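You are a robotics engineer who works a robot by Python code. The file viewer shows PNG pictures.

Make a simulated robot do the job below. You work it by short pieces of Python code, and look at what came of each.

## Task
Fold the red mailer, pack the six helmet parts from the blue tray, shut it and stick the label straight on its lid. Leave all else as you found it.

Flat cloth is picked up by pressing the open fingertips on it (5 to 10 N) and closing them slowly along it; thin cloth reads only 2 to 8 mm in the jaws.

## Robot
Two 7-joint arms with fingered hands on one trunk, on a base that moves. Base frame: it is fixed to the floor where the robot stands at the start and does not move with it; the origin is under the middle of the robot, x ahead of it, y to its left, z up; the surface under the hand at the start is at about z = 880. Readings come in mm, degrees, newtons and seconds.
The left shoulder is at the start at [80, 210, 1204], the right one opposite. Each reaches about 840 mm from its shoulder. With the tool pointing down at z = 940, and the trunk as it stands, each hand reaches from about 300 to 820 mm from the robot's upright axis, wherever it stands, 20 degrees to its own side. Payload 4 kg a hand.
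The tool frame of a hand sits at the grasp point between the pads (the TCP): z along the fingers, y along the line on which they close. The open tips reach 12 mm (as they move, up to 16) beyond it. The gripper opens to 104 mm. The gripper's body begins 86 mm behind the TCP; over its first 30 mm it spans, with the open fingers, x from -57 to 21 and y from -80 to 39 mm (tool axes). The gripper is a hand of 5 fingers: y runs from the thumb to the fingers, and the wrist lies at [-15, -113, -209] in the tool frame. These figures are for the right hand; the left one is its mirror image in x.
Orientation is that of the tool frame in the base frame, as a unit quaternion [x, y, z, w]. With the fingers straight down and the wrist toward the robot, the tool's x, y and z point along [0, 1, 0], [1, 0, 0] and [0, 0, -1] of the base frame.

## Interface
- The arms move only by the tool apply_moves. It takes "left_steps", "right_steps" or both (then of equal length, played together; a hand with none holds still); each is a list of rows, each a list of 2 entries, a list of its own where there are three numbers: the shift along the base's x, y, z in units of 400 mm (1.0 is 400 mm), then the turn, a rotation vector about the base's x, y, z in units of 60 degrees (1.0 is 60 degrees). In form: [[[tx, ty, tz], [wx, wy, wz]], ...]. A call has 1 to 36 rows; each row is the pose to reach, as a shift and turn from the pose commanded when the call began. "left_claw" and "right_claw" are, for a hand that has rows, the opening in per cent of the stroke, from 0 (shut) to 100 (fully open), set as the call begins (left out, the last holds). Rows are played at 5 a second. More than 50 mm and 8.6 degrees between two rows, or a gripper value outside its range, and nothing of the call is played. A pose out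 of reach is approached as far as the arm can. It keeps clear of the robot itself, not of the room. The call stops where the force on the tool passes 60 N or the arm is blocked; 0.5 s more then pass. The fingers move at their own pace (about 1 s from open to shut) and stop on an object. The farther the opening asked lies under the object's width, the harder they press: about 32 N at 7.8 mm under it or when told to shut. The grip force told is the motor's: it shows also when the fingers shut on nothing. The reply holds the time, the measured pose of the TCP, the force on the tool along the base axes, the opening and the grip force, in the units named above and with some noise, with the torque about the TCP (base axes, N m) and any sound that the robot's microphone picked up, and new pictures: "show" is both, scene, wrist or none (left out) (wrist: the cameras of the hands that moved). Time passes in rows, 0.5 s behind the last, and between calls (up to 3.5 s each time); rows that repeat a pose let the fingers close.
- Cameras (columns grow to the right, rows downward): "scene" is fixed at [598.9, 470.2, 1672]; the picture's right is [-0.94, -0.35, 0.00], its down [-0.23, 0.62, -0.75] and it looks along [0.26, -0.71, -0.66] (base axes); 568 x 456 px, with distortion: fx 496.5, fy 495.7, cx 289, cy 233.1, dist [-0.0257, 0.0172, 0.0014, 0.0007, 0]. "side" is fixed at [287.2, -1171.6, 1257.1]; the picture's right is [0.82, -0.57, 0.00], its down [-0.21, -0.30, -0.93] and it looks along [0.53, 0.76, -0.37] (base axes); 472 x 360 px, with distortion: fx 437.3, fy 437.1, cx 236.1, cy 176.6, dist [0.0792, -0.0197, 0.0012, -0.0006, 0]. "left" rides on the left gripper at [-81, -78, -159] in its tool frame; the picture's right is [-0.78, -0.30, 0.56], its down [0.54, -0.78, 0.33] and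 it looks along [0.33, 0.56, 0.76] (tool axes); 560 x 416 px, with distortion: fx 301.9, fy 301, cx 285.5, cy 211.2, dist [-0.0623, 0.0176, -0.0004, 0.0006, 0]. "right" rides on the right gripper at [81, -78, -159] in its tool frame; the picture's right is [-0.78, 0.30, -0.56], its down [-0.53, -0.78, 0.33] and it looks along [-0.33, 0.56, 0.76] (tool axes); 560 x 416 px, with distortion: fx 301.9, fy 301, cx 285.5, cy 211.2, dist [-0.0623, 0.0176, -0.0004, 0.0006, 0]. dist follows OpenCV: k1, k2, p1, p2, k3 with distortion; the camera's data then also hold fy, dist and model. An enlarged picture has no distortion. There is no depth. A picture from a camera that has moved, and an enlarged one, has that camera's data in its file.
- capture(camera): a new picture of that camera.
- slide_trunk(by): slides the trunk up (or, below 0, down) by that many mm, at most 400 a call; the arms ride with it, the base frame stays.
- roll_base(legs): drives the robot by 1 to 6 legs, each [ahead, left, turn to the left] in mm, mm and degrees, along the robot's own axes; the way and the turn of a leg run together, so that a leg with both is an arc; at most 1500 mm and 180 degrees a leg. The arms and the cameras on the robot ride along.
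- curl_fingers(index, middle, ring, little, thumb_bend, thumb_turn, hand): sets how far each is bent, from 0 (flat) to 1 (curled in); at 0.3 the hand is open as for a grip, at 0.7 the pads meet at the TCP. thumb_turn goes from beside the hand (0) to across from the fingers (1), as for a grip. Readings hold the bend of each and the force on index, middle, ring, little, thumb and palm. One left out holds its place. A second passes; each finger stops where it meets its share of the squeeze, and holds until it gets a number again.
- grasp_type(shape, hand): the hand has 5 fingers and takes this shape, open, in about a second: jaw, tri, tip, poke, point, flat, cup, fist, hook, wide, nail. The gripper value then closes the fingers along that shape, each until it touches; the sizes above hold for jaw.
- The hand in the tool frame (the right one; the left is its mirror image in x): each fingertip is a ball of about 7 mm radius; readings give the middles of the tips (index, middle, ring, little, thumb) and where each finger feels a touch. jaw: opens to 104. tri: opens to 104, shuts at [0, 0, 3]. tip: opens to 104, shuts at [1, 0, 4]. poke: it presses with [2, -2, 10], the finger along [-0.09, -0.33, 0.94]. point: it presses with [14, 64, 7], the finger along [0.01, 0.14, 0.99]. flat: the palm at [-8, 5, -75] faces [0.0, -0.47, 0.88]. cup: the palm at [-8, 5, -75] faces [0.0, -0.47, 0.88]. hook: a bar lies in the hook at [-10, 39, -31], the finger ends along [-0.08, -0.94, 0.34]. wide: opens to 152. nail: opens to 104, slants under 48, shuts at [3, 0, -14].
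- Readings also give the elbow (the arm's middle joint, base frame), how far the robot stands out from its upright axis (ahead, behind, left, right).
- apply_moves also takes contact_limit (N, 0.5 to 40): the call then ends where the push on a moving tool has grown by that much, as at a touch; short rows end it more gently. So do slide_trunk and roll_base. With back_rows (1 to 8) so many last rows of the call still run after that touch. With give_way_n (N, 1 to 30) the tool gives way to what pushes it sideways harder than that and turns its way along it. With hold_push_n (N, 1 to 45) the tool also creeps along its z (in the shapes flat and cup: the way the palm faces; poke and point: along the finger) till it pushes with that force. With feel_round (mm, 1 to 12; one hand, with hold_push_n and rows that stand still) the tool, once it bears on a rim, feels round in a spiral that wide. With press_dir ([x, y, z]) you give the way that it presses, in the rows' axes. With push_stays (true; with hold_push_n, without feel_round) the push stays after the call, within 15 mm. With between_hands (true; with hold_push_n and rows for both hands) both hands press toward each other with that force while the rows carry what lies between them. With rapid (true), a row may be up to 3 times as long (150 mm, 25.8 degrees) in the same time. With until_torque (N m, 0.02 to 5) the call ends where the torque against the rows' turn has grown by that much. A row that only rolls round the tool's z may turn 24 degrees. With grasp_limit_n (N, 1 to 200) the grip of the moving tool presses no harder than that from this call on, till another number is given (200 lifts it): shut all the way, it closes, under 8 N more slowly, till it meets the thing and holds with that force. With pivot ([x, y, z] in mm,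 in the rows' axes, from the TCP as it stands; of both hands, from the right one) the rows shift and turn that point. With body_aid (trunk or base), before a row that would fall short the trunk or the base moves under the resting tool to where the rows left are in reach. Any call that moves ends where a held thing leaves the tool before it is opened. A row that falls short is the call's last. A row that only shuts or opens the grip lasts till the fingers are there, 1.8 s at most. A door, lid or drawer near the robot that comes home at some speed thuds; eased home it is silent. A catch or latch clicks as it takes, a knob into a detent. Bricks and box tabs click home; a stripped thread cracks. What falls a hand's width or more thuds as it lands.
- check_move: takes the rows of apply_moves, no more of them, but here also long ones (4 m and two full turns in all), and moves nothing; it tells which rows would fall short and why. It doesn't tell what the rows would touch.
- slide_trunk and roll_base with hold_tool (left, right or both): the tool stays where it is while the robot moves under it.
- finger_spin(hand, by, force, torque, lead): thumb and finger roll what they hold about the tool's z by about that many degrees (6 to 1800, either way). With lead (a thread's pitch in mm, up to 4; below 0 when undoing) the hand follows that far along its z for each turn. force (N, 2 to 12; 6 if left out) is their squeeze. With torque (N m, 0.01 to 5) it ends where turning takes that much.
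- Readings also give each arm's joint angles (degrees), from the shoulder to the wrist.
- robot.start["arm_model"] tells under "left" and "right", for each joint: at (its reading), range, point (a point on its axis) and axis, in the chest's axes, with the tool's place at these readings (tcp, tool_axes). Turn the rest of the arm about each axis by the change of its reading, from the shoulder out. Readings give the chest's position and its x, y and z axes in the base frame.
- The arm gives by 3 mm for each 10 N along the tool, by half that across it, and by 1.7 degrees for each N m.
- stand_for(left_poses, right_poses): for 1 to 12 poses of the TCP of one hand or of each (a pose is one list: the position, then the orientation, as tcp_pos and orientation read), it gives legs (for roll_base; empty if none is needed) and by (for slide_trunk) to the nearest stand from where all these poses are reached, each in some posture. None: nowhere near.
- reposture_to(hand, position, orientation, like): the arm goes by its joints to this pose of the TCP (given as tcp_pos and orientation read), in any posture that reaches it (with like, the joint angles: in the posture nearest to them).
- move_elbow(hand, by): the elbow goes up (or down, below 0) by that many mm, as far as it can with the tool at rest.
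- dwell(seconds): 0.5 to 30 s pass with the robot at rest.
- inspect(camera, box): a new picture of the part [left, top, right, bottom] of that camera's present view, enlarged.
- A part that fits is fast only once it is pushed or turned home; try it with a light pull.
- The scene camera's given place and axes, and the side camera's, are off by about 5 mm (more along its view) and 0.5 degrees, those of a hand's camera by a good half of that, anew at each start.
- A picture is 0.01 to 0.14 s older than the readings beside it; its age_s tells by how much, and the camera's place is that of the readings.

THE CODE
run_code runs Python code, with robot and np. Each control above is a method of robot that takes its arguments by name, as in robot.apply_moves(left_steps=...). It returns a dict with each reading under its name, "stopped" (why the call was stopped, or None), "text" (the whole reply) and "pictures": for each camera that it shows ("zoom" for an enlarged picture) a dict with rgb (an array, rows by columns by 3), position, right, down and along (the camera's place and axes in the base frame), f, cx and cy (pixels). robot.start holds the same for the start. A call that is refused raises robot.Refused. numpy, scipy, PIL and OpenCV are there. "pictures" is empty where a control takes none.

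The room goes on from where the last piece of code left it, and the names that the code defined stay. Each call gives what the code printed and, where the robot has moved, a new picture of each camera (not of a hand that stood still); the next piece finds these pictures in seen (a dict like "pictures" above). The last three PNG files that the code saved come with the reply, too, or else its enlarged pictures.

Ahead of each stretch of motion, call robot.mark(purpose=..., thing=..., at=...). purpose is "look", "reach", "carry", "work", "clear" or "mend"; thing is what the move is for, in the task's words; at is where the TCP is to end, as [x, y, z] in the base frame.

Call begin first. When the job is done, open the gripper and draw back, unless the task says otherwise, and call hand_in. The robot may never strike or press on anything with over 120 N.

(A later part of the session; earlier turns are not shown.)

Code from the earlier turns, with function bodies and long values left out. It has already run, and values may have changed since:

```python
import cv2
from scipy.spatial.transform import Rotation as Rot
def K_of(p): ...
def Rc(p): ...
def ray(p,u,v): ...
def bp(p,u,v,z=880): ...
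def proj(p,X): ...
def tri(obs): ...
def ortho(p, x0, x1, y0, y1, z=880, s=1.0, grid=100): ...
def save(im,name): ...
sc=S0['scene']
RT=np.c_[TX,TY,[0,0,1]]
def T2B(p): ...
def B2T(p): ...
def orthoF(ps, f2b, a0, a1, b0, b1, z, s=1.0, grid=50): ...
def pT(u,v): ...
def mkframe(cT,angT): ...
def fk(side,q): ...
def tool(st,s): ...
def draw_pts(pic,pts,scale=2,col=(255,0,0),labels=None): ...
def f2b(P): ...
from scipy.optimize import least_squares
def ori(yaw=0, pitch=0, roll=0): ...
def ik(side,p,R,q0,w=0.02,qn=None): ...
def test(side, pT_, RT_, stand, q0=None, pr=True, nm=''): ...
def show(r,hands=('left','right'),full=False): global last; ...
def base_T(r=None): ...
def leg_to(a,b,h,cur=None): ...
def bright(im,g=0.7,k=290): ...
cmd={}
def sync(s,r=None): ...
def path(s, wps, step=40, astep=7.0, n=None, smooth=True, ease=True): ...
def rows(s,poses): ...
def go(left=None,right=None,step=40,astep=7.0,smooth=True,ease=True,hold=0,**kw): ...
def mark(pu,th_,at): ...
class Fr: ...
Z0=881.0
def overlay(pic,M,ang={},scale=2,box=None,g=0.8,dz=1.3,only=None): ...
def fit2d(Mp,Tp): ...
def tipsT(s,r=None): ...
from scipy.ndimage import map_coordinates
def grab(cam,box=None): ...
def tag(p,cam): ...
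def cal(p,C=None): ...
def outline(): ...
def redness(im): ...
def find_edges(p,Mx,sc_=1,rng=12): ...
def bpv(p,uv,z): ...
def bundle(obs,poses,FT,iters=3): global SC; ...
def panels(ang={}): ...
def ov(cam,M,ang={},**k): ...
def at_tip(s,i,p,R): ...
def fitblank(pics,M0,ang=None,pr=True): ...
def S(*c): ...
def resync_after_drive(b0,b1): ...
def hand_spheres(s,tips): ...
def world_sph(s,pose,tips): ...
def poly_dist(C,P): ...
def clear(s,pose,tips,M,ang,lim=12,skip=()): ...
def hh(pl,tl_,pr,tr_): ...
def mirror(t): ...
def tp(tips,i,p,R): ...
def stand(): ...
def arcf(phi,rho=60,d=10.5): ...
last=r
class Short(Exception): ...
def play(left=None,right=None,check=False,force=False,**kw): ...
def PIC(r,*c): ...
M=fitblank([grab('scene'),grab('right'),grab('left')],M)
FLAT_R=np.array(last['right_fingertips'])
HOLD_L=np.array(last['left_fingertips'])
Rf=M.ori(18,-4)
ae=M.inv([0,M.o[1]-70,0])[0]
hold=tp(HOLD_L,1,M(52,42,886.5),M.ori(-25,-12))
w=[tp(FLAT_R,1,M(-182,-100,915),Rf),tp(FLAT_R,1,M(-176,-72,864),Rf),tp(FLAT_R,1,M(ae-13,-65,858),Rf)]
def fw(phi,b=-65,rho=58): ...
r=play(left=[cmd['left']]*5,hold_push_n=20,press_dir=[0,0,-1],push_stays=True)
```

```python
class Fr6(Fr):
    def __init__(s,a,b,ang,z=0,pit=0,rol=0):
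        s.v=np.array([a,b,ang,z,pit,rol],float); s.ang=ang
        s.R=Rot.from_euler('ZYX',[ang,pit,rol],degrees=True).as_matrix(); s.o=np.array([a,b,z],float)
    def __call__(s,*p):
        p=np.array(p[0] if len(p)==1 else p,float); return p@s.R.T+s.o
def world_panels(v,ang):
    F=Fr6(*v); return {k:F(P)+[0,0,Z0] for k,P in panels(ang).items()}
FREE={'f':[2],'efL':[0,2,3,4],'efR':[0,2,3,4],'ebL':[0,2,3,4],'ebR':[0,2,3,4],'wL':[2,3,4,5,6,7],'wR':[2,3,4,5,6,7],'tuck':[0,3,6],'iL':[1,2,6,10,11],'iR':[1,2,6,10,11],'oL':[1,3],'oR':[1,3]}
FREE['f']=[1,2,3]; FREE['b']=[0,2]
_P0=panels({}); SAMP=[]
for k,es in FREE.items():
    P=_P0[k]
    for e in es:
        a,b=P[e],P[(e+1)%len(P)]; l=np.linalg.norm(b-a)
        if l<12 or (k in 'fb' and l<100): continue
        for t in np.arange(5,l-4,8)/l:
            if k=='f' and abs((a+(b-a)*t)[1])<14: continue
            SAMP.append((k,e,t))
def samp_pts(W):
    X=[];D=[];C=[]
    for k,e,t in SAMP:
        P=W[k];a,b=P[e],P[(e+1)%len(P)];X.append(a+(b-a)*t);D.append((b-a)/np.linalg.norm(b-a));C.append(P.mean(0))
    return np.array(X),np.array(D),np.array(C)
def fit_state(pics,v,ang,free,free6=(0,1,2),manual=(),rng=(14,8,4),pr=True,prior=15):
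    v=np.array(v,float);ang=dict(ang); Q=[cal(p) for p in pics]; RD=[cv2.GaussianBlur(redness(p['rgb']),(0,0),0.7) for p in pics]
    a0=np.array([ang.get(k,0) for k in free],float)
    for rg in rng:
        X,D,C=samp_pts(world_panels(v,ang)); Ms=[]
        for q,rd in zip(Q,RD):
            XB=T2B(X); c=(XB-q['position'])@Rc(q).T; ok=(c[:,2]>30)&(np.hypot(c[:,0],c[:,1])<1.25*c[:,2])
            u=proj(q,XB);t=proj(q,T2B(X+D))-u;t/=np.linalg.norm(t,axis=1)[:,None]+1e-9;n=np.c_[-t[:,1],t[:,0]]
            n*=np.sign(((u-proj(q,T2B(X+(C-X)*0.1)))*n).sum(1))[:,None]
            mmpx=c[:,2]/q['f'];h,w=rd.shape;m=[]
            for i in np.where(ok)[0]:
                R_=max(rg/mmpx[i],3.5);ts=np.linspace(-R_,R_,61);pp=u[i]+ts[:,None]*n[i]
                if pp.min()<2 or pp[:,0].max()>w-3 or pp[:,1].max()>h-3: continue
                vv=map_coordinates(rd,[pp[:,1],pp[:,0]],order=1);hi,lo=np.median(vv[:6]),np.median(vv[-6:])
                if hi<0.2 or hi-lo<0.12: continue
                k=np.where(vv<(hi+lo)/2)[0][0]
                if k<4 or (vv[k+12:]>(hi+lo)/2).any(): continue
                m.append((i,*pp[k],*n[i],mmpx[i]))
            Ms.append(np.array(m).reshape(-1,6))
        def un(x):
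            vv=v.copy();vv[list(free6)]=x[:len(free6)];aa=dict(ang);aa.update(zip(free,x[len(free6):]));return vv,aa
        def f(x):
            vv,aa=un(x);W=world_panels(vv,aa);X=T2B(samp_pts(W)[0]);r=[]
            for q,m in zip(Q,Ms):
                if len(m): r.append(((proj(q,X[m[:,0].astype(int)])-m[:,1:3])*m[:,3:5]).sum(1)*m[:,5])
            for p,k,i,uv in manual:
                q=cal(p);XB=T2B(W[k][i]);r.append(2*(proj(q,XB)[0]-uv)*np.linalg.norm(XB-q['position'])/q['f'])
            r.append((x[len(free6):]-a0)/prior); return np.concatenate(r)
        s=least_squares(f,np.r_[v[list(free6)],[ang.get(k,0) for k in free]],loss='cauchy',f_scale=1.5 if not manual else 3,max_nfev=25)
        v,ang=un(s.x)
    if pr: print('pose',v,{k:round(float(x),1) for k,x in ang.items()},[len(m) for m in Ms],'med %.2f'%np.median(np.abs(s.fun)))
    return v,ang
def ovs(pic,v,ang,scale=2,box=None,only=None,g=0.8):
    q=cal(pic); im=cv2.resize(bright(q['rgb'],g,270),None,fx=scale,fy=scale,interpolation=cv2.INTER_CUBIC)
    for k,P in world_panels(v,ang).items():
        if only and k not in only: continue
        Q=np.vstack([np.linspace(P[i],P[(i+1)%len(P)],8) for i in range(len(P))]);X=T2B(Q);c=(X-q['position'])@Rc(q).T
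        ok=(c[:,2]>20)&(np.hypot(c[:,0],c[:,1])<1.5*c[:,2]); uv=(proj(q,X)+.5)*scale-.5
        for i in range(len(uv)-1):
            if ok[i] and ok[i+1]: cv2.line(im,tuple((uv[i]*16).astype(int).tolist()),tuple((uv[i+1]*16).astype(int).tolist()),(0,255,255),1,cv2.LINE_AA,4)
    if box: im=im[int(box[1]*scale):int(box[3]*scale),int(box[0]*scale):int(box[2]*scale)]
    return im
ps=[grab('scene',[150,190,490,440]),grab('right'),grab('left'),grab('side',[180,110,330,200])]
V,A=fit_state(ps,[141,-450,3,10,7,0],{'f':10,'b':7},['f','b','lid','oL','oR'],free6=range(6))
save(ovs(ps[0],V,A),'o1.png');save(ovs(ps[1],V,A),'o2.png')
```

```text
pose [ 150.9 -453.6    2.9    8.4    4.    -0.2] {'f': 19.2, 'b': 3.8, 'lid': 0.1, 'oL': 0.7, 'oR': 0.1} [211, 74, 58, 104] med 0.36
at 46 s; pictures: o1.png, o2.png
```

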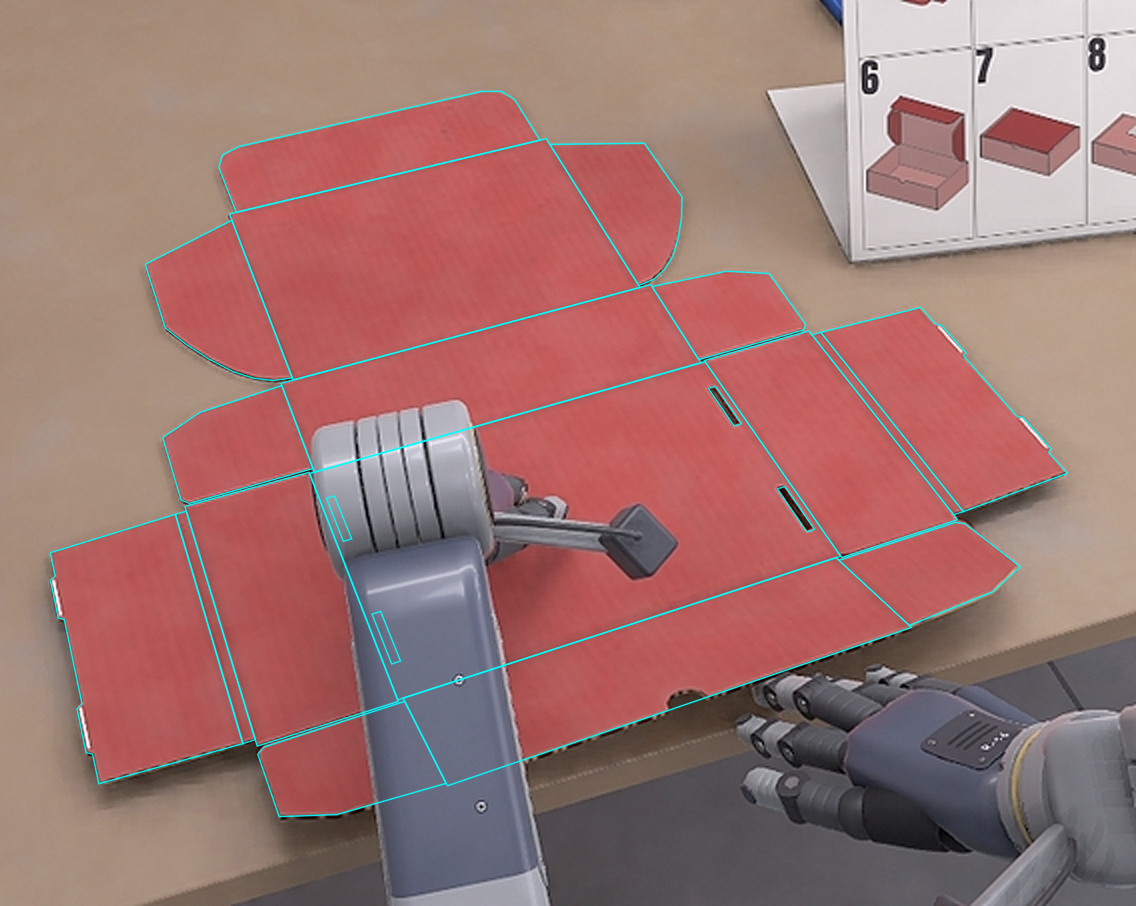

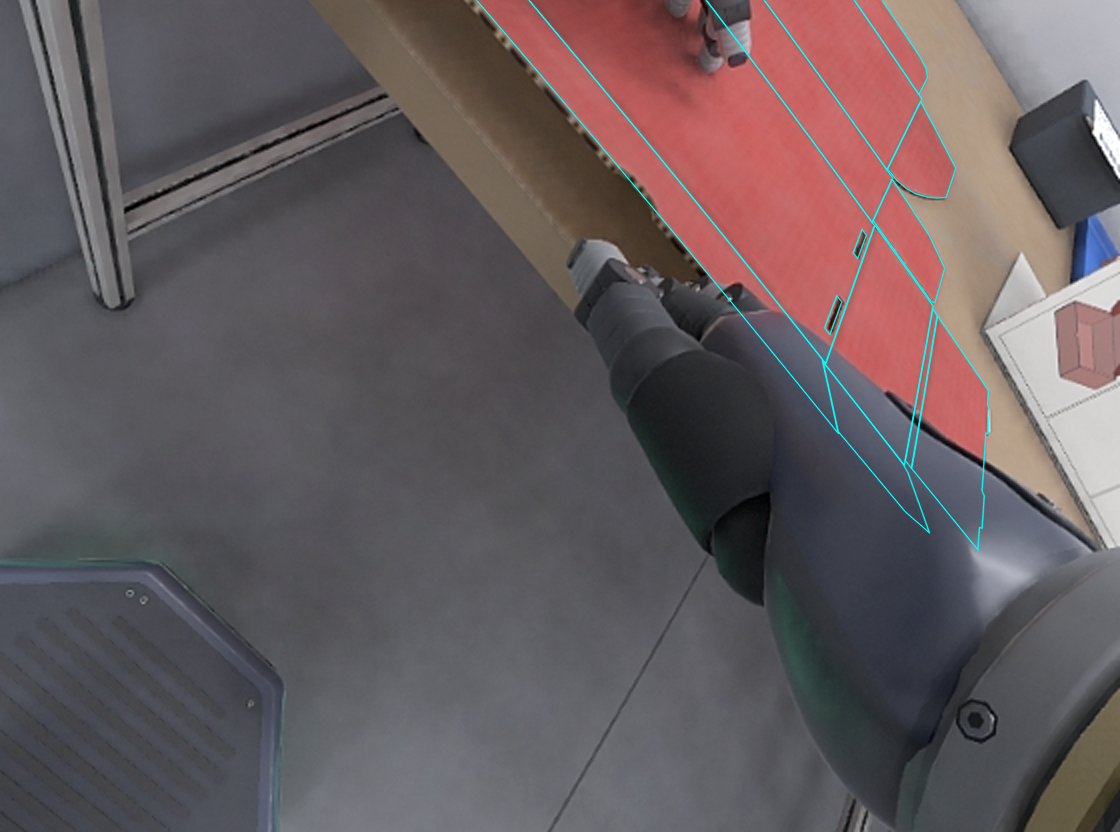

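```python
M=Fr(V[0],V[1],V[2]); print(M.inv(tipsT('right'))[:3])
Rf=M.ori(16,-4)
w=[fw(42,-52,66),fw(55,-42,63),fw(72,-35,61)]
for x in w: print(hh(cmd['left'],HOLD_L,x,FLAT_R))
mark('work','red mailer front wall',w[-1][0])
r=go(right=w,step=7,hold=3); show(r,['left'])
print(np.array(r['right_mean force'])@RT,r.get('right_touch'))
V,A=fit_state(PIC(r,'scene','right')+[grab('left')],[V[0],V[1],V[2],2,1,0],{'f':68,'b':1},['f','b'],free6=range(6))
```

```text
[[-171.5  -27.9  910.7]
 [-154.7  -45.4  909.8]
 [-159.4  -69.4  909.8]]
cam/thT 108
cam/palm 92
cam/palm 75
t 49.1 stopped None {}
  right T [ -66.4 -518.3  926. ] yaw,pitch,roll [18.5 -4.7  0.3] F [-3.  -0.8 -2.8] gap 0.0 grip 0.1 ff [0.0, 4.1, 0.0, 0.1, 0.0, 0.0] elbow [-198. -845. 1054.] q [  38.   39. -102.  118.   12.  -87.   57.]
t 49.1 stopped None {}
  left T [  93.5 -372.7  883.5] yaw,pitch,roll [-26.2  -7.9   0.9] F [-1.4  1.2 18.2] gap 34.3 grip 9.5 ff [3.2, 3.9, 11.6, 0.0, 0.1, 0.1] elbow [-256. -294.  994.] q [ -2.  19.  -4.  89.  10. -80. -20.]
[-3.7 -1.7 -2.3] [None, [-14.1, 114.8, -20.4], None, None, None]
pose [ 155.  -456.     4.7    1.6   -0.8    0.1] {'f': 69.3, 'b': -1.0} [192, 67, 72] med 0.32
at 49 s; pictures: scene, right, left, side
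```

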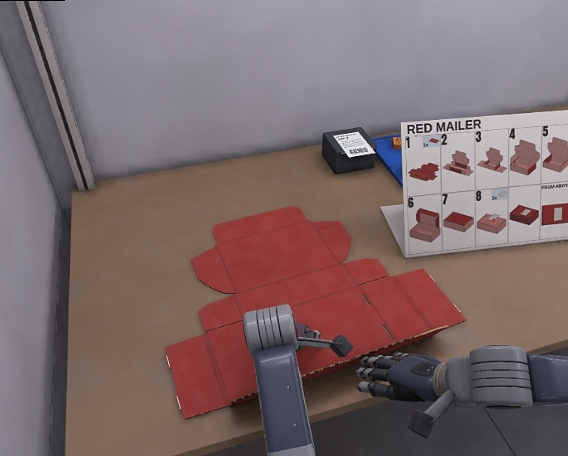

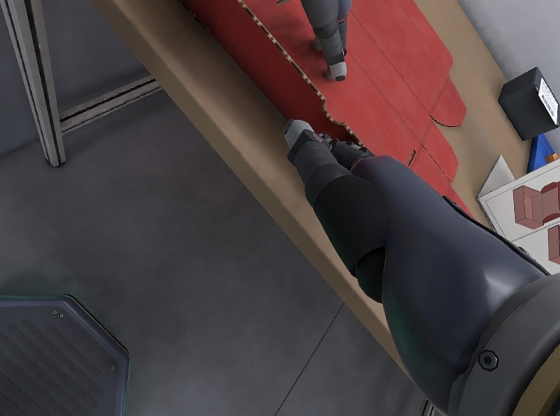

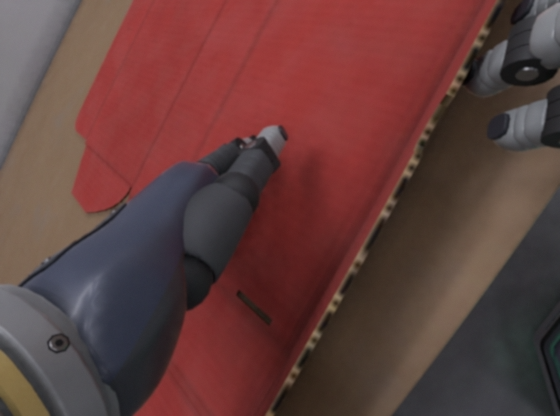

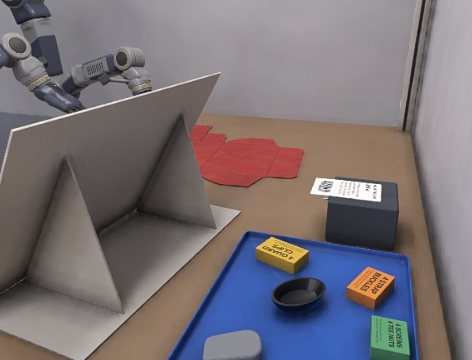

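```python
M=Fr(V[0],V[1],V[2]); Rf=M.ori(14,-4)
def meas(s): p,R=tool(last,s); return B2T(p),RT.T@R
def tips(s): return np.array(last[s+'_fingertips'])
for phi in (90,110,125,135):
    x=fw(phi,-35,60); print(phi,clear('left',meas('left'),tips('left'),M,{'f':phi},skip=('base',)),hh(meas('left'),tips('left'),x,FLAT_R))
w=[fw(p,-35,60) for p in (85,100,113,127)]
mark('work','red mailer front wall',w[-1][0])
r=go(right=w,step=10,hold=3); show(r,['left'])
print(np.array(r['right_mean force'])@RT,r.get('right_touch'))
V,A=fit_state(PIC(r,'scene','right')+[grab('left')],[V[0],V[1],V[2],1,0,0],{'f':122},['f'],free6=range(3))
```

```text
90 ['f-th 8', 'table-ringT 0'] cam/palm 66
110 ['f-th -7', 'f-palm 8', 'table-ringT 0'] cam/palm 62
125 ['f-th -10', 'f-palm 4', 'f-idx 8', 'table-ringT 0'] th/idxT 52
135 ['f-th -6', 'f-idx 4', 'f-thT 6', 'table-ringT 0'] thT/idxT 45
  off right [-3.7  2.9  4.7] ang 1.7
t 52.0 stopped None {}
  right T [  -7.1 -516.8  928.8] yaw,pitch,roll [18.9 -2.3  0.3] F [-15.6  -5.2   6.9] gap 0.0 grip 0.1 ff [0.0, 18.0, 0.0, 0.0, 0.0, 0.0] elbow [-177. -843. 1067.] q [ 34.  43. -93. 110.  17. -81.  52.]
t 52.0 stopped None {}
  left T [  95.7 -371.5  883.4] yaw,pitch,roll [-24.8  -8.7   0.3] F [14.   2.4 21.5] gap 31.3 grip 15.0 ff [2.2, 3.8, 11.3, 0.1, 12.8, 0.0] elbow [-251. -294.  994.] q [ -2.  21.  -4.  87.  10. -81. -18.]
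[-16.6  -4.5   8.3] [None, [-16.1, 112.2, -16.2], None, None, None]
pose [ 167.3 -454.2    9.8    1.     0.     0. ] {'f': 105.8} [188, 82, 72] med 0.54
at 52 s; pictures: scene, right, left, side
```

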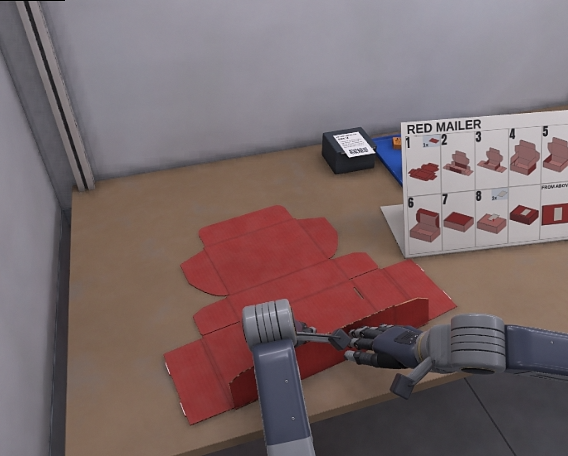

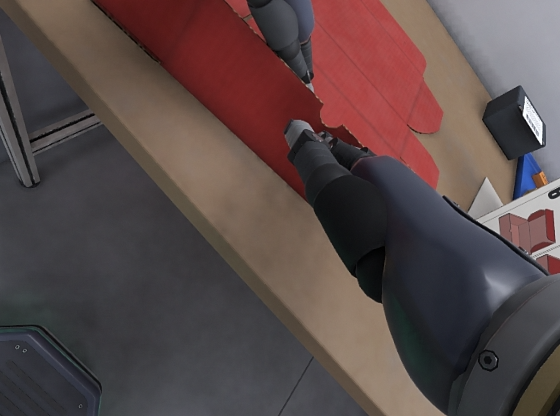

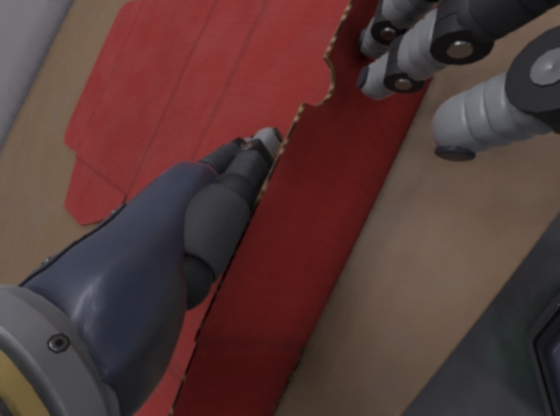

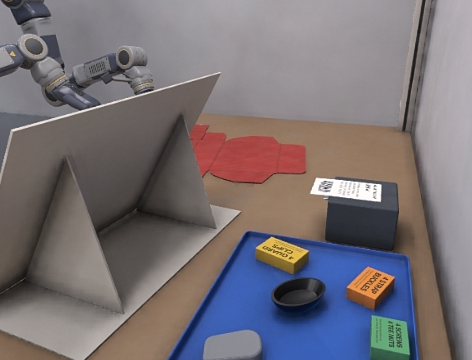

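```python
M=Fr(V[0],V[1],V[2]); print(M.inv(tipsT('right'))[:3],M.inv(tipsT('left')))
Rf=cmd['right'][1]
w=[fw(90,-35,60),fw(58,-35,62)]
mark('clear','red mailer front wall',w[-1][0])
r=go(right=w,step=14,hold=1); show(r,['left'])
print(r.get('right_touch'))
V,A=fit_state(PIC(r,'scene','right')+[grab('left')],V,{'f':75},['f'],free6=range(3),rng=(22,12,6,4))
save(ovs(PIC(r,'scene')[0],V,A,box=[150,190,490,440],scale=3),'o1.png')
```

```text
[[-89.5  -5.3 948.3]
 [-77.3 -27.3 941.2]
 [-81.9 -48.4 946. ]] [[  7.3  27.  887.5]
 [ 40.2  41.4 887.3]
 [ 31.   62.8 885.7]
 [ 40.7  93.9 906.6]
 [-25.5  26.7 920.3]]
t 53.3 stopped stopped in row 5 (left hand): the held thing left the tool; the commanded pose is now the measured one {}
  right T [ -25.1 -529.1  923.6] yaw,pitch,roll [19.4 -3.4  0.2] F [-2.5  0.4 -0.2] gap 0.0 grip 0.0 ff [0.1, 2.1, 0.0, 0.0, 0.0, 0.0] elbow [-196. -857. 1061.] q [ 40.  41. -97. 113.  16. -82.  51.]
  !! stopped in row 5 (left hand): the held thing left the tool; the commanded pose is now the measured one
t 53.3 stopped stopped in row 5 (left hand): the held thing left the tool; the commanded pose is now the measured one {}
  left T [  93.1 -370.8  883.4] yaw,pitch,roll [-25.5  -7.9   0.8] F [ 4.1  2.  16. ] gap 33.8 grip 8.4 ff [3.7, 4.0, 9.2, 0.0, 0.0, 0.0] elbow [-254. -297.  996.] q [ -2.  19.  -4.  89.  10. -80. -19.]
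[None, [-15.9, 119.0, -24.5], None, None, None]
pose [ 167.7 -453.5   10.2    1.     0.     0. ] {'f': 67.4} [197, 62, 76] med 0.49
at 53 s; pictures: scene, right, side, o1.png
```

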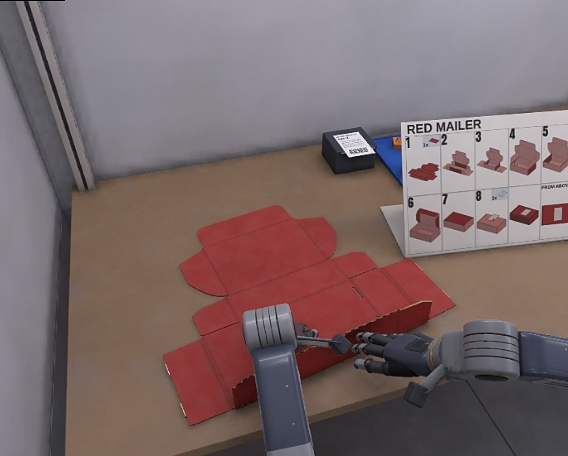

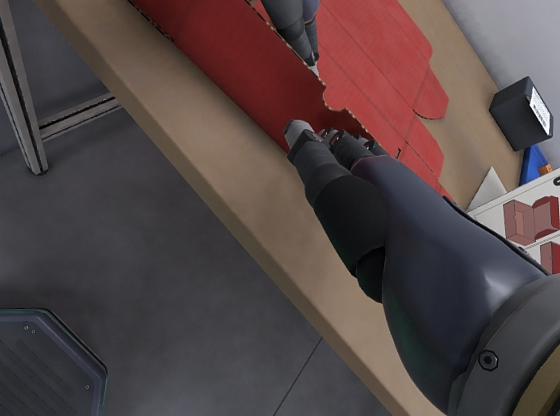

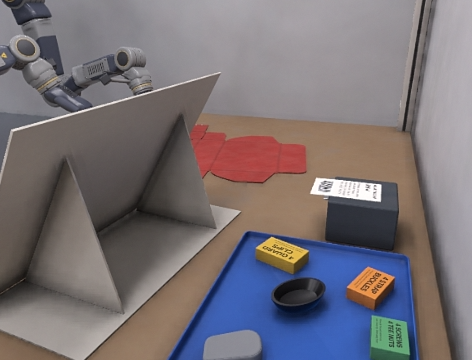

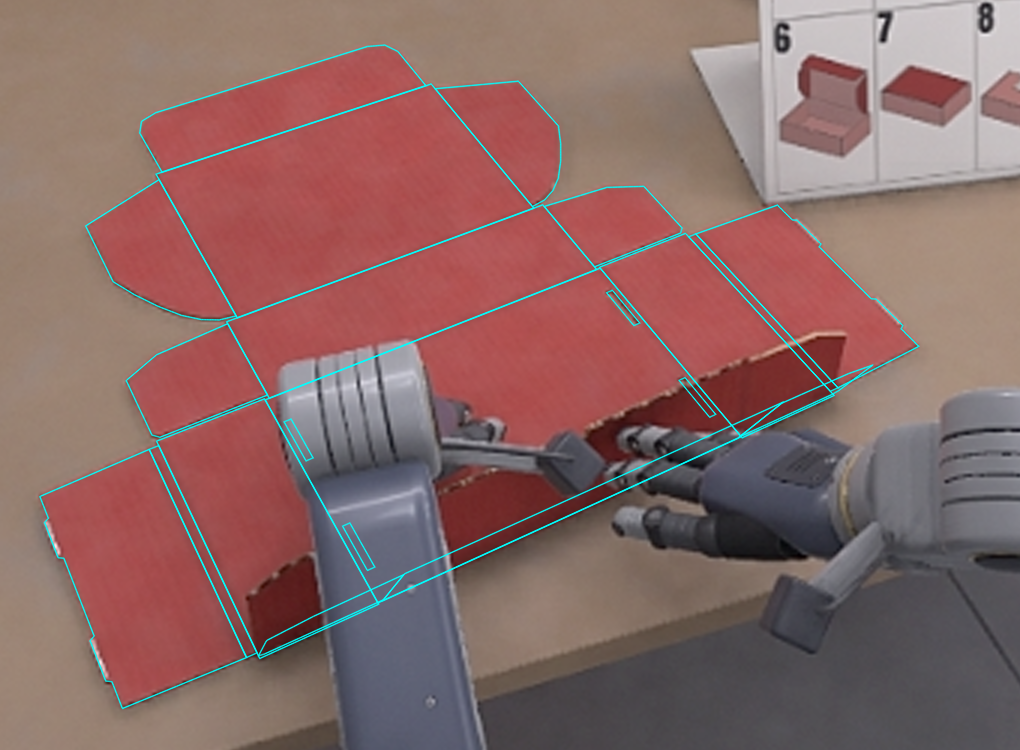

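```python
V,A=fit_state([grab('scene'),grab('right'),grab('left')],V,{'f':92},['f'],free6=range(3),rng=(8,5,4))
M=Fr(*V[:3]); sync('right')
print(last['text'])
tl_=tips('left'); pm=tipsT('left')[1]; print(M.inv(pm))
for yaw,pit in ((-35,-22),(-35,-30),(-45,-30)):
    h=tp(tl_,1,pm,M.ori(yaw,pit)); print(yaw,pit); test('left',*h,stand(),q0=last['left_joint angles'])
    for phi in (100,115,128):
        x=tp(FLAT_R,1,M(arcf(phi)[0],-30,arcf(phi)[1]),M.ori(12,-4))
        print('  ',phi,clear('left',h,tl_,M,{'f':phi},skip=('base',)),hh(h,tl_,x,FLAT_R))
```

```text
pose [ 167.6 -453.6   10.2    1.     0.     0. ] {'f': 91.6} [196, 68, 74] med 0.53
time: 53.3
left_tcp_pos: [778.0, -12.0, 883.4]
left_orientation: [0.992, 0.106, 0.0, -0.069]
left_ft_force: [4.1, -2.0, 16.0]
left_still pressing with: 20
left_wrist_torque: [-1.53, -0.55, 0.39]
left_finger_gap: 33.8
left_grasp_force: 8.4
left_shape: fingers
left_bend: [0.05, 0.0, 0.08, 0.0, 0.32, 0.01]
left_finger forces: [3.7, 4.0, 9.2, 0.0, 0.0, 0.0]
left_fingertips: [[-19.1, 90.0, -18.9], [12.0, 107.4, -20.4], [24.7, 90.3, -17.0], [55.6, 75.4, -34.8], [-40.7, 55.3, -46.4]]
left_touch: [[-18.7, 90.5, -13.4], [12.3, 108.1, -15.6], [25.3, 90.8, -13.7], -, -]
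left_joint angles: [-1.7, 19.4, -4.0, 88.7, 10.1, -80.3, -19.0]
left_elbow: [625.2, 308.2, 996.5]
right_tcp_pos: [580.5, -14.9, 923.6]
right_orientation: [0.878, 0.477, -0.013, -0.027]
right_ft_force: [-1.2, 2.2, -0.2]
right_wrist_torque: [-0.08, -0.07, 0.13]
right_finger_gap: 0.0
right_grasp_force: 0.0
right_shape: flat
right_bend: [0.0, 0.0, 0.0, 0.06, 0.7, 0.0]
right_finger forces: [0.1, 2.1, 0.0, 0.0, 0.0, 0.0]
right_fingertips: [[12.1, 96.0, -25.2], [-11.0, 109.9, -26.1], [-32.0, 96.0, -21.2], [-53.8, 70.8, -30.6], [39.8, 55.5, -47.2]]
right_touch: [-, [-15.9, 119.0, -24.5], -, -, -]
right_joint angles: [39.5, 41.2, -97.1, 113.4, 16.2, -81.5, 50.9]
right_elbow: [216.5, -79.0, 1061.2]
right joints allow a turn about the tool's z of: [50.0, -220.0]
trunk travel left (down, up): [-658.0, 182.0]
robot x, y, heading: [363.6, 307.0, -52.6]
stands out: [625.0, 270.0, 277.0, 423.0]
chest position: [363.7, 310.5, 1282.9]
chest axes: [[0.6079, -0.794, -0.0004], [0.794, 0.6079, -0.0002], [0.0004, -0.0002, 1.0]]
stopped in row 5 (left hand): the held thing left the tool; the commanded pose is now the measured one
[ 37.   40.7 889.1]
-35 -22
 left err 0 0 [ -4.  32.  -5.  79.   7. -97. -14.] elbow [-192. -302. 1019.] wrist [  76. -348. 1147.]
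   100 ['table-midT 2'] thT/midT 62
   115 ['f-th 9', 'table-midT 2'] thT/midT 51
   128 ['f-th -1', 'f-thT 6', 'table-midT 2'] thT/idxT 42
-35 -30
 left err 0 0 [  -5.   40.   -6.   71.    6. -104.  -13.] elbow [-158. -308. 1040.] wrist [ 110. -364. 1163.]
   100 ['table-midT 2'] thT/midT 64
   115 ['table-midT 2'] thT/midT 52
   128 ['f-th 8', 'f-thT 9', 'table-midT 2'] thT/midT 43
-45 -30
 left err 0 0 [  -2.   41.   -8.   69.    8. -103.  -24.] elbow [-153. -299. 1044.] wrist [ 119. -349. 1163.]
   100 ['table-midT 2'] thT/midT 68
   115 ['table-midT 2'] thT/midT 57
   128 ['f-thT 6', 'f-th 6', 'table-midT 2'] thT/idxT 47
at 53 s; pictures: none, as the robot has not moved
```

```python
def rot_about(pose,pivot,axis,deg,shift=(0,0,0)):
    R=Rot.from_rotvec(np.array(axis,float)/np.linalg.norm(axis)*np.radians(deg)).as_matrix()
    return (R@(pose[0]-pivot)+pivot+np.array(shift,float),R@pose[1])
ml=meas('left'); cmd['left']=ml
ax=Rot.from_euler('z',-25.5,degrees=True).apply([0,1,0]); fwd=Rot.from_euler('z',-25.5,degrees=True).apply([1,0,0])
Lp=[rot_about(ml,pm,ax,d,fwd*np.radians(d)*7) for d in (4,9,14,18,21)]
mark('work','red mailer base',Lp[-1][0])
r=play(left=Lp,hold_push_n=16,press_dir=[0,0,-1],push_stays=True)
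print(M.inv(tipsT('left')))
for phi in (115,128): print(clear('left',meas('left'),tips('left'),M,{'f':phi},skip=('base',)))
```

```text
off left [-1.5 -0.5 -6.8] ang 2.1
t 54.8 stopped None {}
  left T [  98.6 -374.7  916.1] yaw,pitch,roll [-25.8 -26.8   0.9] F [-5.6  5.2 29.5] gap 31.7 grip 14.6 ff [0.0, 26.6, 2.7, 0.1, 0.0, 0.0] elbow [-173. -304. 1030.] q [  -5.   37.   -6.   73.    6. -100.  -14.]
[[  1.1  24.4 890.1]
 [ 41.2  38.6 887.1]
 [ 27.5  62.4 889.7]
 [ 46.   86.2 914.1]
 [-21.1  15.5 932. ]]
['table-midT -0']
['f-th 3', 'f-thT 9', 'table-midT -0']
at 55 s; pictures: scene, left, side
```

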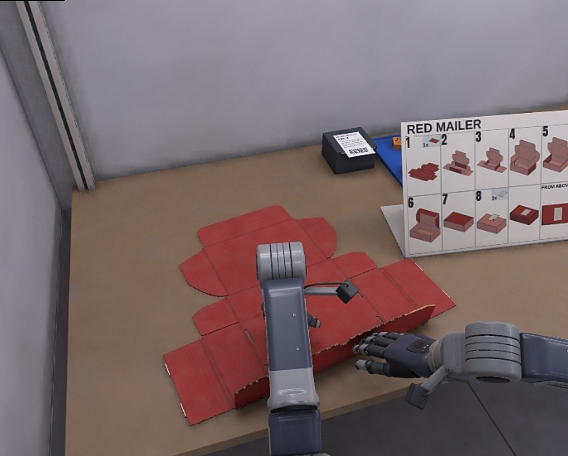

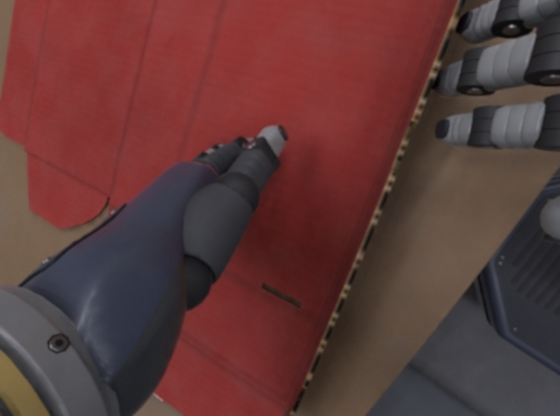

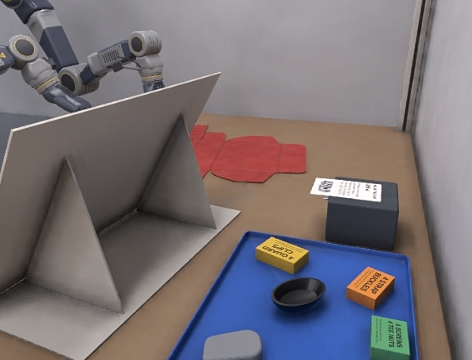

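```python
FLAT_R=np.array([[11.4,93.5,-20.7],[-11,106,-19.5],[-32,96,-21],[-54,72,-32],[39.8,55.5,-47.2]])
Rf=M.ori(10,-4)
def fw(phi,b=-28,rho=60,d=10): a,z=arcf(phi,rho,d); return tp(FLAT_R,1,M(a,b,z),Rf)
w=[fw(p) for p in (100,114,128)]
mark('work','red mailer front wall',w[-1][0])
r=go(right=w,step=10,hold=2); show(r,['left'])
print(np.array(r['right_mean force'])@RT,r.get('right_touch'))
V,A=fit_state(PIC(r,'scene','right')+[grab('left')],V,{'f':123},['f'],free6=range(3),rng=(8,5,4))
```

```text
t 57.0 stopped None {}
  right T [  14.2 -517.6  923.2] yaw,pitch,roll [19.8 -4.4  0.1] F [-3.7 -0.3  0.4] gap 0.0 grip 0.1 ff [0.0, 6.5, 0.1, 0.0, 0.0, 0.0] elbow [-175. -840. 1068.] q [ 32.  44. -89. 105.  21. -79.  48.]
t 57.0 stopped None {}
  left T [  98.6 -373.8  919.9] yaw,pitch,roll [-26.  -29.2   0.5] F [ 0.3  3.  16.1] gap 31.7 grip 7.7 ff [0.0, 15.0, 0.8, 0.1, 0.1, 0.1] elbow [-162. -306. 1039.] q [  -5.   39.   -6.   71.    6. -102.  -14.]
[-3.7 -0.9  0.4] [None, [-13.7, 114.5, -21.2], None, None, None]
pose [ 168.3 -454.    10.3    1.     0.     0. ] {'f': 125.4} [170, 78, 47] med 0.45
at 57 s; pictures: scene, right, left, side
```

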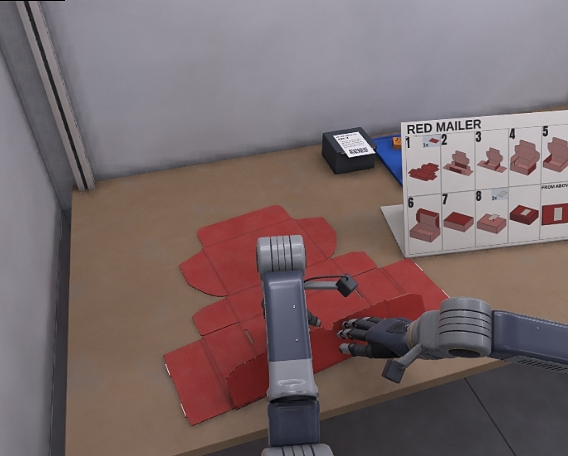

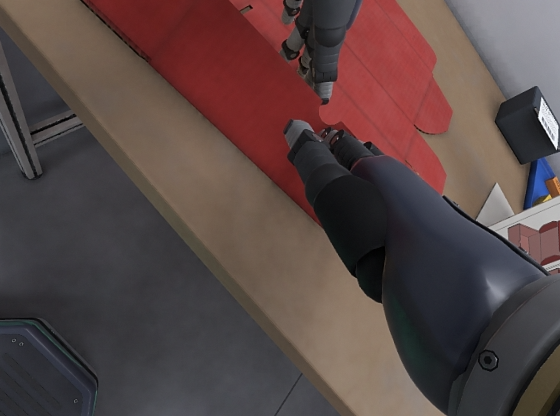

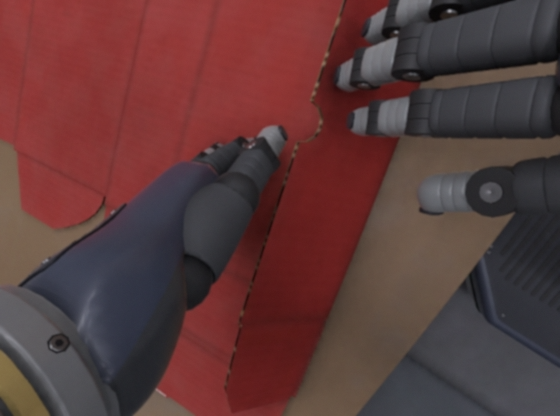

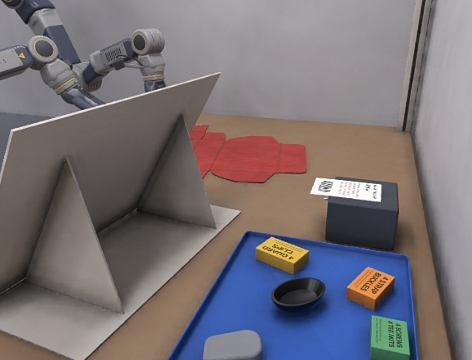

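```python
M=Fr(*V[:3])
w=[fw(105,-28),fw(85,-35),tp(FLAT_R,1,M(-125,-80,934),M.ori(18,-6))]
mark('clear','red mailer front wall',w[-1][0])
r=go(right=w,step=20,hold=1); print(r.get('right_touch'))
ps=PIC(r,'scene','right')+[grab('left')]
for g in (75,90,105): V1,A1=fit_state(ps,V,{'f':g},['f'],free6=range(3),rng=(10,6,4))
```

```text
t 59.3 stopped None {}
  right T [ -37.6 -597.6  925.6] yaw,pitch,roll [28.2 -6.2  0.1] F [ 0.2 -0.2  0.3] gap 0.0 grip 0.1 ff [0.1, 0.0, 0.1, 0.0, 0.1, 0.1] elbow [-238. -918. 1085.] q [  59.   48. -105.  119.   30.  -73.   35.]
None
pose [ 168.3 -453.8   10.4    1.     0.     0. ] {'f': 65.4} [191, 60, 51] med 0.29
pose [ 168.4 -453.7   10.4    1.     0.     0. ] {'f': 100.6} [187, 61, 31] med 0.30
pose [ 168.4 -453.7   10.4    1.     0.     0. ] {'f': 101.2} [187, 61, 31] med 0.30
at 59 s; pictures: scene, right, side
```

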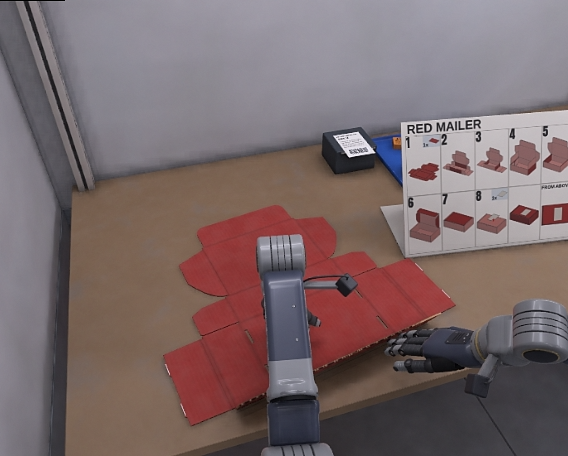

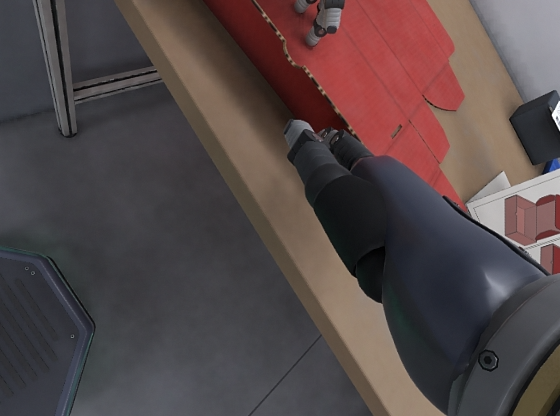

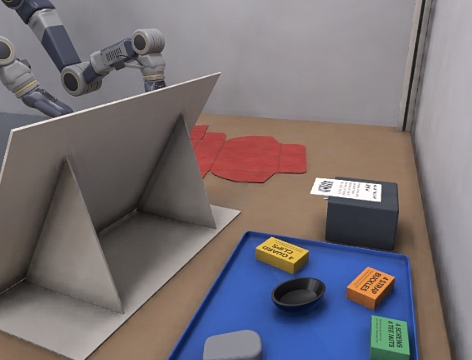

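```python
V,A=fit_state(ps,V,{'f':65},['f'],free6=range(3),rng=(6,4))
save(np.hstack([ovs(ps[1],V,A,box=[180,0,480,240],scale=2),ovs(ps[2],V,A,box=[260,0,560,416],scale=1.1539)[:480]]),'o1.png')
M=Fr(*V[:3]); ml=meas('left'); tl_=tips('left'); print(M.inv(tipsT('left')))
h=(ml[0]+M.R@[27,8,0],ml[1])
for phi in (115,130,145,163):
    a,z=arcf(phi,58,9); x=tp(FLAT_R,1,M(a,-40,z),M.ori(14,-6))
    print('  ',phi,clear('left',h,tl_,M,{'f':phi},skip=('base',)),clear('right',x,FLAT_R,M,{'f':phi}),hh(h,tl_,x,FLAT_R))
```

```text
pose [ 168.3 -453.8   10.4    1.     0.     0. ] {'f': 65.4} [190, 60, 51] med 0.29
[[ -0.1  26.  890.8]
 [ 40.8  40.1 886.4]
 [ 22.5  64.  889.8]
 [ 45.9  87.1 914.5]
 [-20.9  16.3 933.3]]
   115 ['b-midT 8', 'table-midT -1'] ['f-midT -0', 'f-ringT 5'] thT/midT 83
   130 ['b-midT 8', 'table-midT -1'] ['f-midT -0', 'f-ringT 5'] thT/midT 73
   145 ['b-midT 8', 'table-midT -1'] ['f-midT -0', 'f-ringT 5', 'f-idxT 12'] thT/idxT 65
   163 ['b-midT 8', 'table-midT -1'] ['f-midT -0', 'f-ringT 4', 'f-idxT 7'] thT/idxT 60
at 59 s; pictures: o1.png
```

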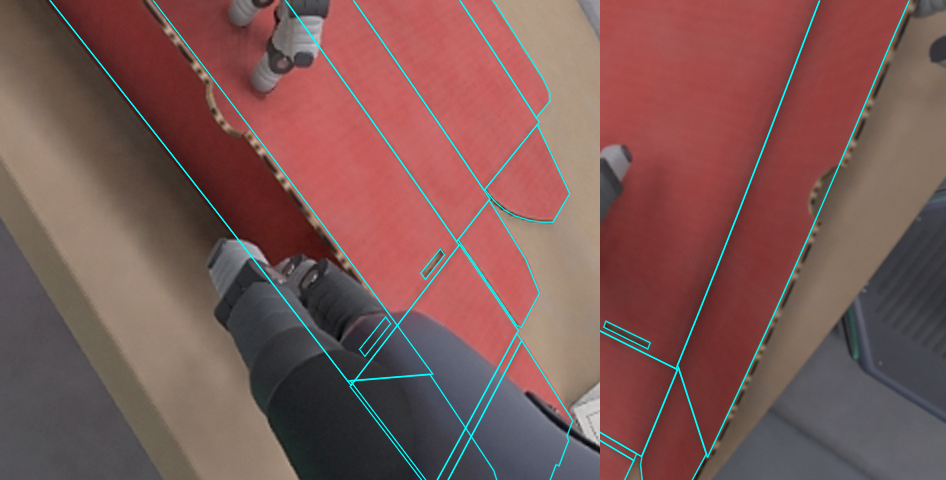

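```python
cmd['left']=(ml[0]-[0,0,4],ml[1])
d_=M.R@[28,8,0]
mark('work','red mailer base',ml[0]+d_)
r=play(left=[(ml[0]+[0,0,10],ml[1]),(ml[0]+d_*0.5+[0,0,13],ml[1]),(ml[0]+d_+[0,0,10],ml[1]),(ml[0]+d_+[0,0,2],ml[1]),(ml[0]+d_+[0,0,-3],ml[1])])
print(M.inv(tipsT('left')))
```

```text
t 60.8 stopped None {}
  left T [ 123.5 -362.6  924. ] yaw,pitch,roll [-26.7 -29.2   0.1] F [-8.6  1.2 23.4] gap 31.7 grip 11.6 ff [0.0, 23.3, 0.0, 0.0, 0.0, 0.0] elbow [-141. -303. 1053.] q [  -4.   44.   -6.   64.    7. -100.  -17.]
[[ 25.   31.6 894.8]
 [ 55.3  44.6 886.9]
 [ 48.5  69.9 893.9]
 [ 72.   92.2 917.7]
 [  4.4  22.5 937.4]]
at 61 s; pictures: scene, left, side
```

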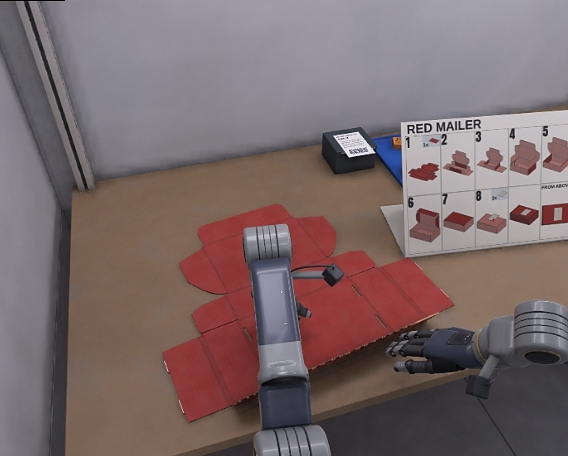

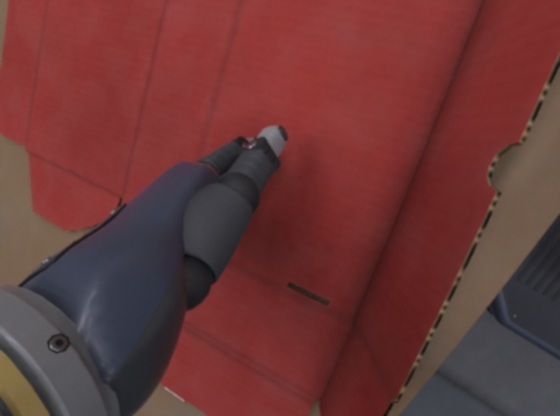

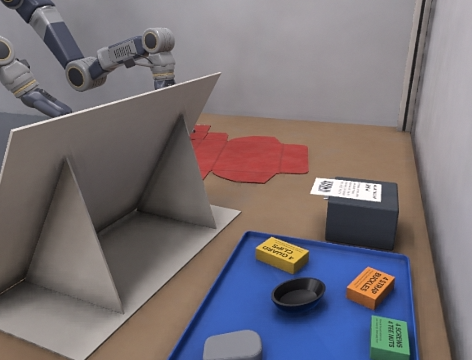

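```python
V,A=fit_state(S('scene','left')+[grab('right')],V,{'f':63},['f'],free6=range(3),rng=(8,5,4))
M=Fr(*V[:3]); print(last['left_fingertips'],last['left_bend'],last.get('left_touch'))
bad=[]
for phi in (115,130,145,160,172):
    c=clear('left',meas('left'),tips('left'),M,{'f':phi},skip=('base','b'),lim=5); print(phi,c); bad+=[x for x in c if x.startswith('f-')]
Rf=M.ori(14,-6)
if not bad:
    w=[fw(60,-55,60,11),fw(85,-40,60,11),fw(110,-35,59,10),fw(135,-35,58,9),fw(155,-35,58,8.5),fw(171,-35,58,8.5)]
    mark('work','red mailer front wall',w[-1][0])
    r=go(right=w,step=14,hold=4); show(r,['left'])
    print(np.array(r['right_mean force'])@RT,r.get('right_touch'),M.inv(tipsT('right'))[:3])
    V,A=fit_state(PIC(r,'scene','right')+[grab('left')],V,{'f':168},['f'],free6=range(3),rng=(8,5,4))
```

```text
pose [ 173.2 -452.4    9.8    1.     0.     0. ] {'f': 66.6} [187, 50, 61] med 0.40
[[-21.1, 85.7, -14.5], [7.5, 103.8, -15.5], [23.6, 82.3, -11.5], [55.6, 75.4, -34.8], [-40.7, 55.3, -46.4]] [0.09, 0.01, 0.13, 0.0, 0.32, 0.01] [None, [8.5, 107.3, -12.7], None, None, None]
115 ['table-midT -0']
130 ['table-midT -0']
145 ['table-midT -0']
160 ['table-midT -0']
172 ['table-midT -0']
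  off right [ 2.5 -1.2  9.4] ang 3.1
t 65.0 stopped None {}
  right T [  50.9 -526.2  899.6] yaw,pitch,roll [23.4 -2.9 -0.2] F [-7.2 -2.5 13.8] gap 0.0 grip 0.0 ff [0.1, 14.5, 0.1, 0.0, 0.2, 0.0] elbow [-170. -845. 1069.] q [ 33.  45. -88.  96.  24. -68.  40.]
t 65.0 stopped None {}
  left T [ 124.8 -362.8  920.7] yaw,pitch,roll [-26.3 -29.8   0.5] F [ 3.5  1.4 12.8] gap 31.9 grip 6.8 ff [0.0, 11.1, 2.0, 0.1, 1.0, 0.0] elbow [-143. -308. 1055.] q [ -4.  44.  -6.  63.   6. -99. -16.]
[-8.6 -3.5 11.7] [None, [-14.4, 117.1, -23.9], None, None, None] [[-41.5 -17.3 919.9]
 [-21.5 -36.8 919.3]
 [-29.8 -60.2 919. ]]
pose [ 192.9 -448.9   11.9    1.     0.     0. ] {'f': 115.3} [147, 47, 27] med 0.56
at 65 s; pictures: scene, right, side
```

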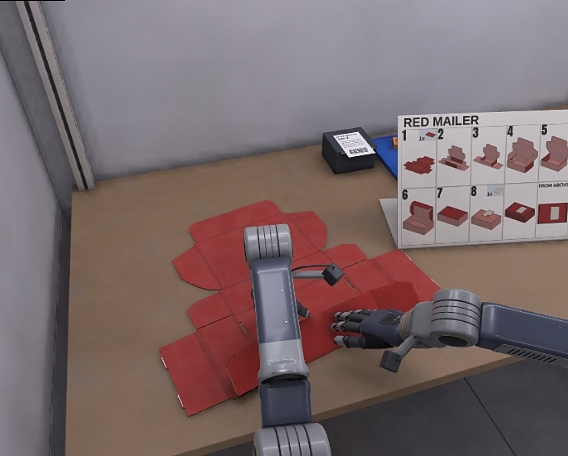

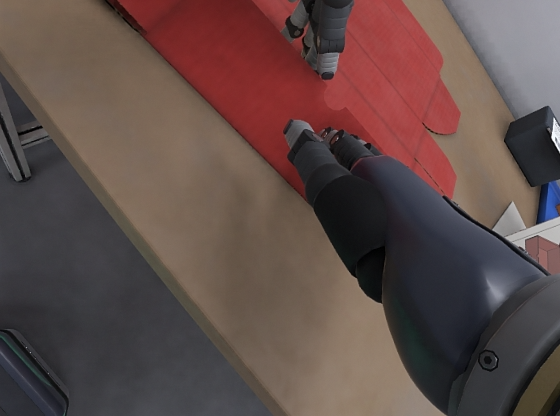

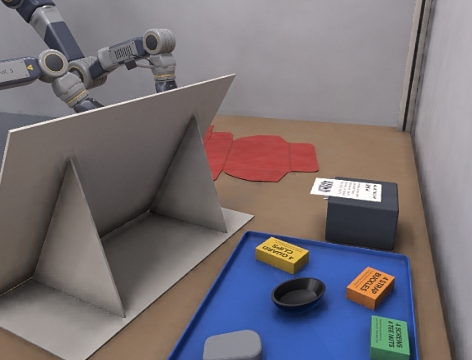

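```python
ps=[grab('scene',[150,180,490,440]),grab('right'),grab('left'),grab('side',[190,110,340,200])]
V,A=fit_state(ps,[193,-449,12,1,0,0],{'f':135},['f'],free6=range(3),rng=(12,8,5,4))
save(ovs(ps[0],V,A),'o1.png');save(np.vstack([ovs(ps[1],V,A,scale=1.5),ovs(ps[2],V,A,scale=1.5)]),'o2.png')
q0=cal(tag(sc,'scene'));q1=cal(grab('scene'))
print('board foot before',B2T(bp(q0,405,257.5)),B2T(bp(q0,567,243)),'now',B2T(bp(q1,399,248)),B2T(bp(q1,567,239.5)))
print(last['text'])
```

```text
pose [ 193.9 -448.6   12.1    1.     0.     0. ] {'f': 143.4} [173, 68, 41, 111] med 0.67
board foot before [ 300.9 -714.7  880. ] [  233.4 -1105.7   880. ] now [ 333.7 -716.1  880. ] [  243.8 -1114.4   880. ]
time: 65.0
left_tcp_pos: [803.7, -32.2, 920.7]
left_orientation: [0.962, 0.096, -0.021, -0.256]
left_ft_force: [3.2, -1.9, 12.8]
left_mean force: [3.25, -2.13, 13.18]
left_wrist_torque: [-1.35, -0.56, 0.25]
left_finger_gap: 31.9
left_grasp_force: 6.8
left_shape: fingers
left_bend: [0.09, 0.0, 0.13, 0.0, 0.7, 0.01]
left_finger forces: [0.0, 11.1, 2.0, 0.1, 1.0, 0.0]
left_fingertips: [[-21.1, 85.7, -14.5], [13.3, 109.4, -23.9], [25.0, 83.5, -12.3], [55.6, 75.4, -34.8], [-40.7, 55.3, -46.4]]
left_touch: [-, [13.5, 111.7, -21.0], [27.3, 90.6, -8.0], -, [-47.0, 59.0, -38.5]]
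left_joint angles: [-3.6, 43.8, -6.2, 63.0, 6.2, -99.4, -16.2]
left_elbow: [684.3, 213.3, 1055.1]
right_tcp_pos: [629.2, -73.4, 899.6]
right_orientation: [0.861, 0.507, -0.014, -0.021]
right_ft_force: [-6.4, 4.2, 13.8]
right_mean force: [-8.05, 4.66, 11.67]
right_wrist_torque: [-0.98, -1.35, -0.09]
right_finger_gap: 0.0
right_grasp_force: 0.0
right_shape: flat
right_bend: [0.0, 0.0, 0.0, 0.02, 0.7, 0.0]
right_finger forces: [0.1, 14.5, 0.1, 0.0, 0.2, 0.0]
right_fingertips: [[12.1, 96.0, -25.2], [-11.6, 110.8, -25.3], [-32.4, 97.3, -24.2], [-54.2, 74.0, -34.2], [39.8, 55.5, -47.2]]
right_touch: [-, [-14.4, 117.1, -23.9], -, -, -]
right_joint angles: [32.8, 44.7, -88.5, 96.3, 23.6, -68.5, 40.0]
right_elbow: [241.5, -92.7, 1069.0]
right joints allow a turn about the tool's z of: [80.0, -180.0]
trunk travel left (down, up): [-658.0, 182.0]
robot x, y, heading: [363.5, 307.0, -52.6]
stands out: [655.0, 270.0, 278.0, 412.0]
chest position: [361.3, 309.9, 1284.1]
chest axes: [[0.6079, -0.794, 0.001], [0.794, 0.6079, 0.0008], [-0.0012, 0.0003, 1.0]]
at 65 s; pictures: o1.png, o2.png
```

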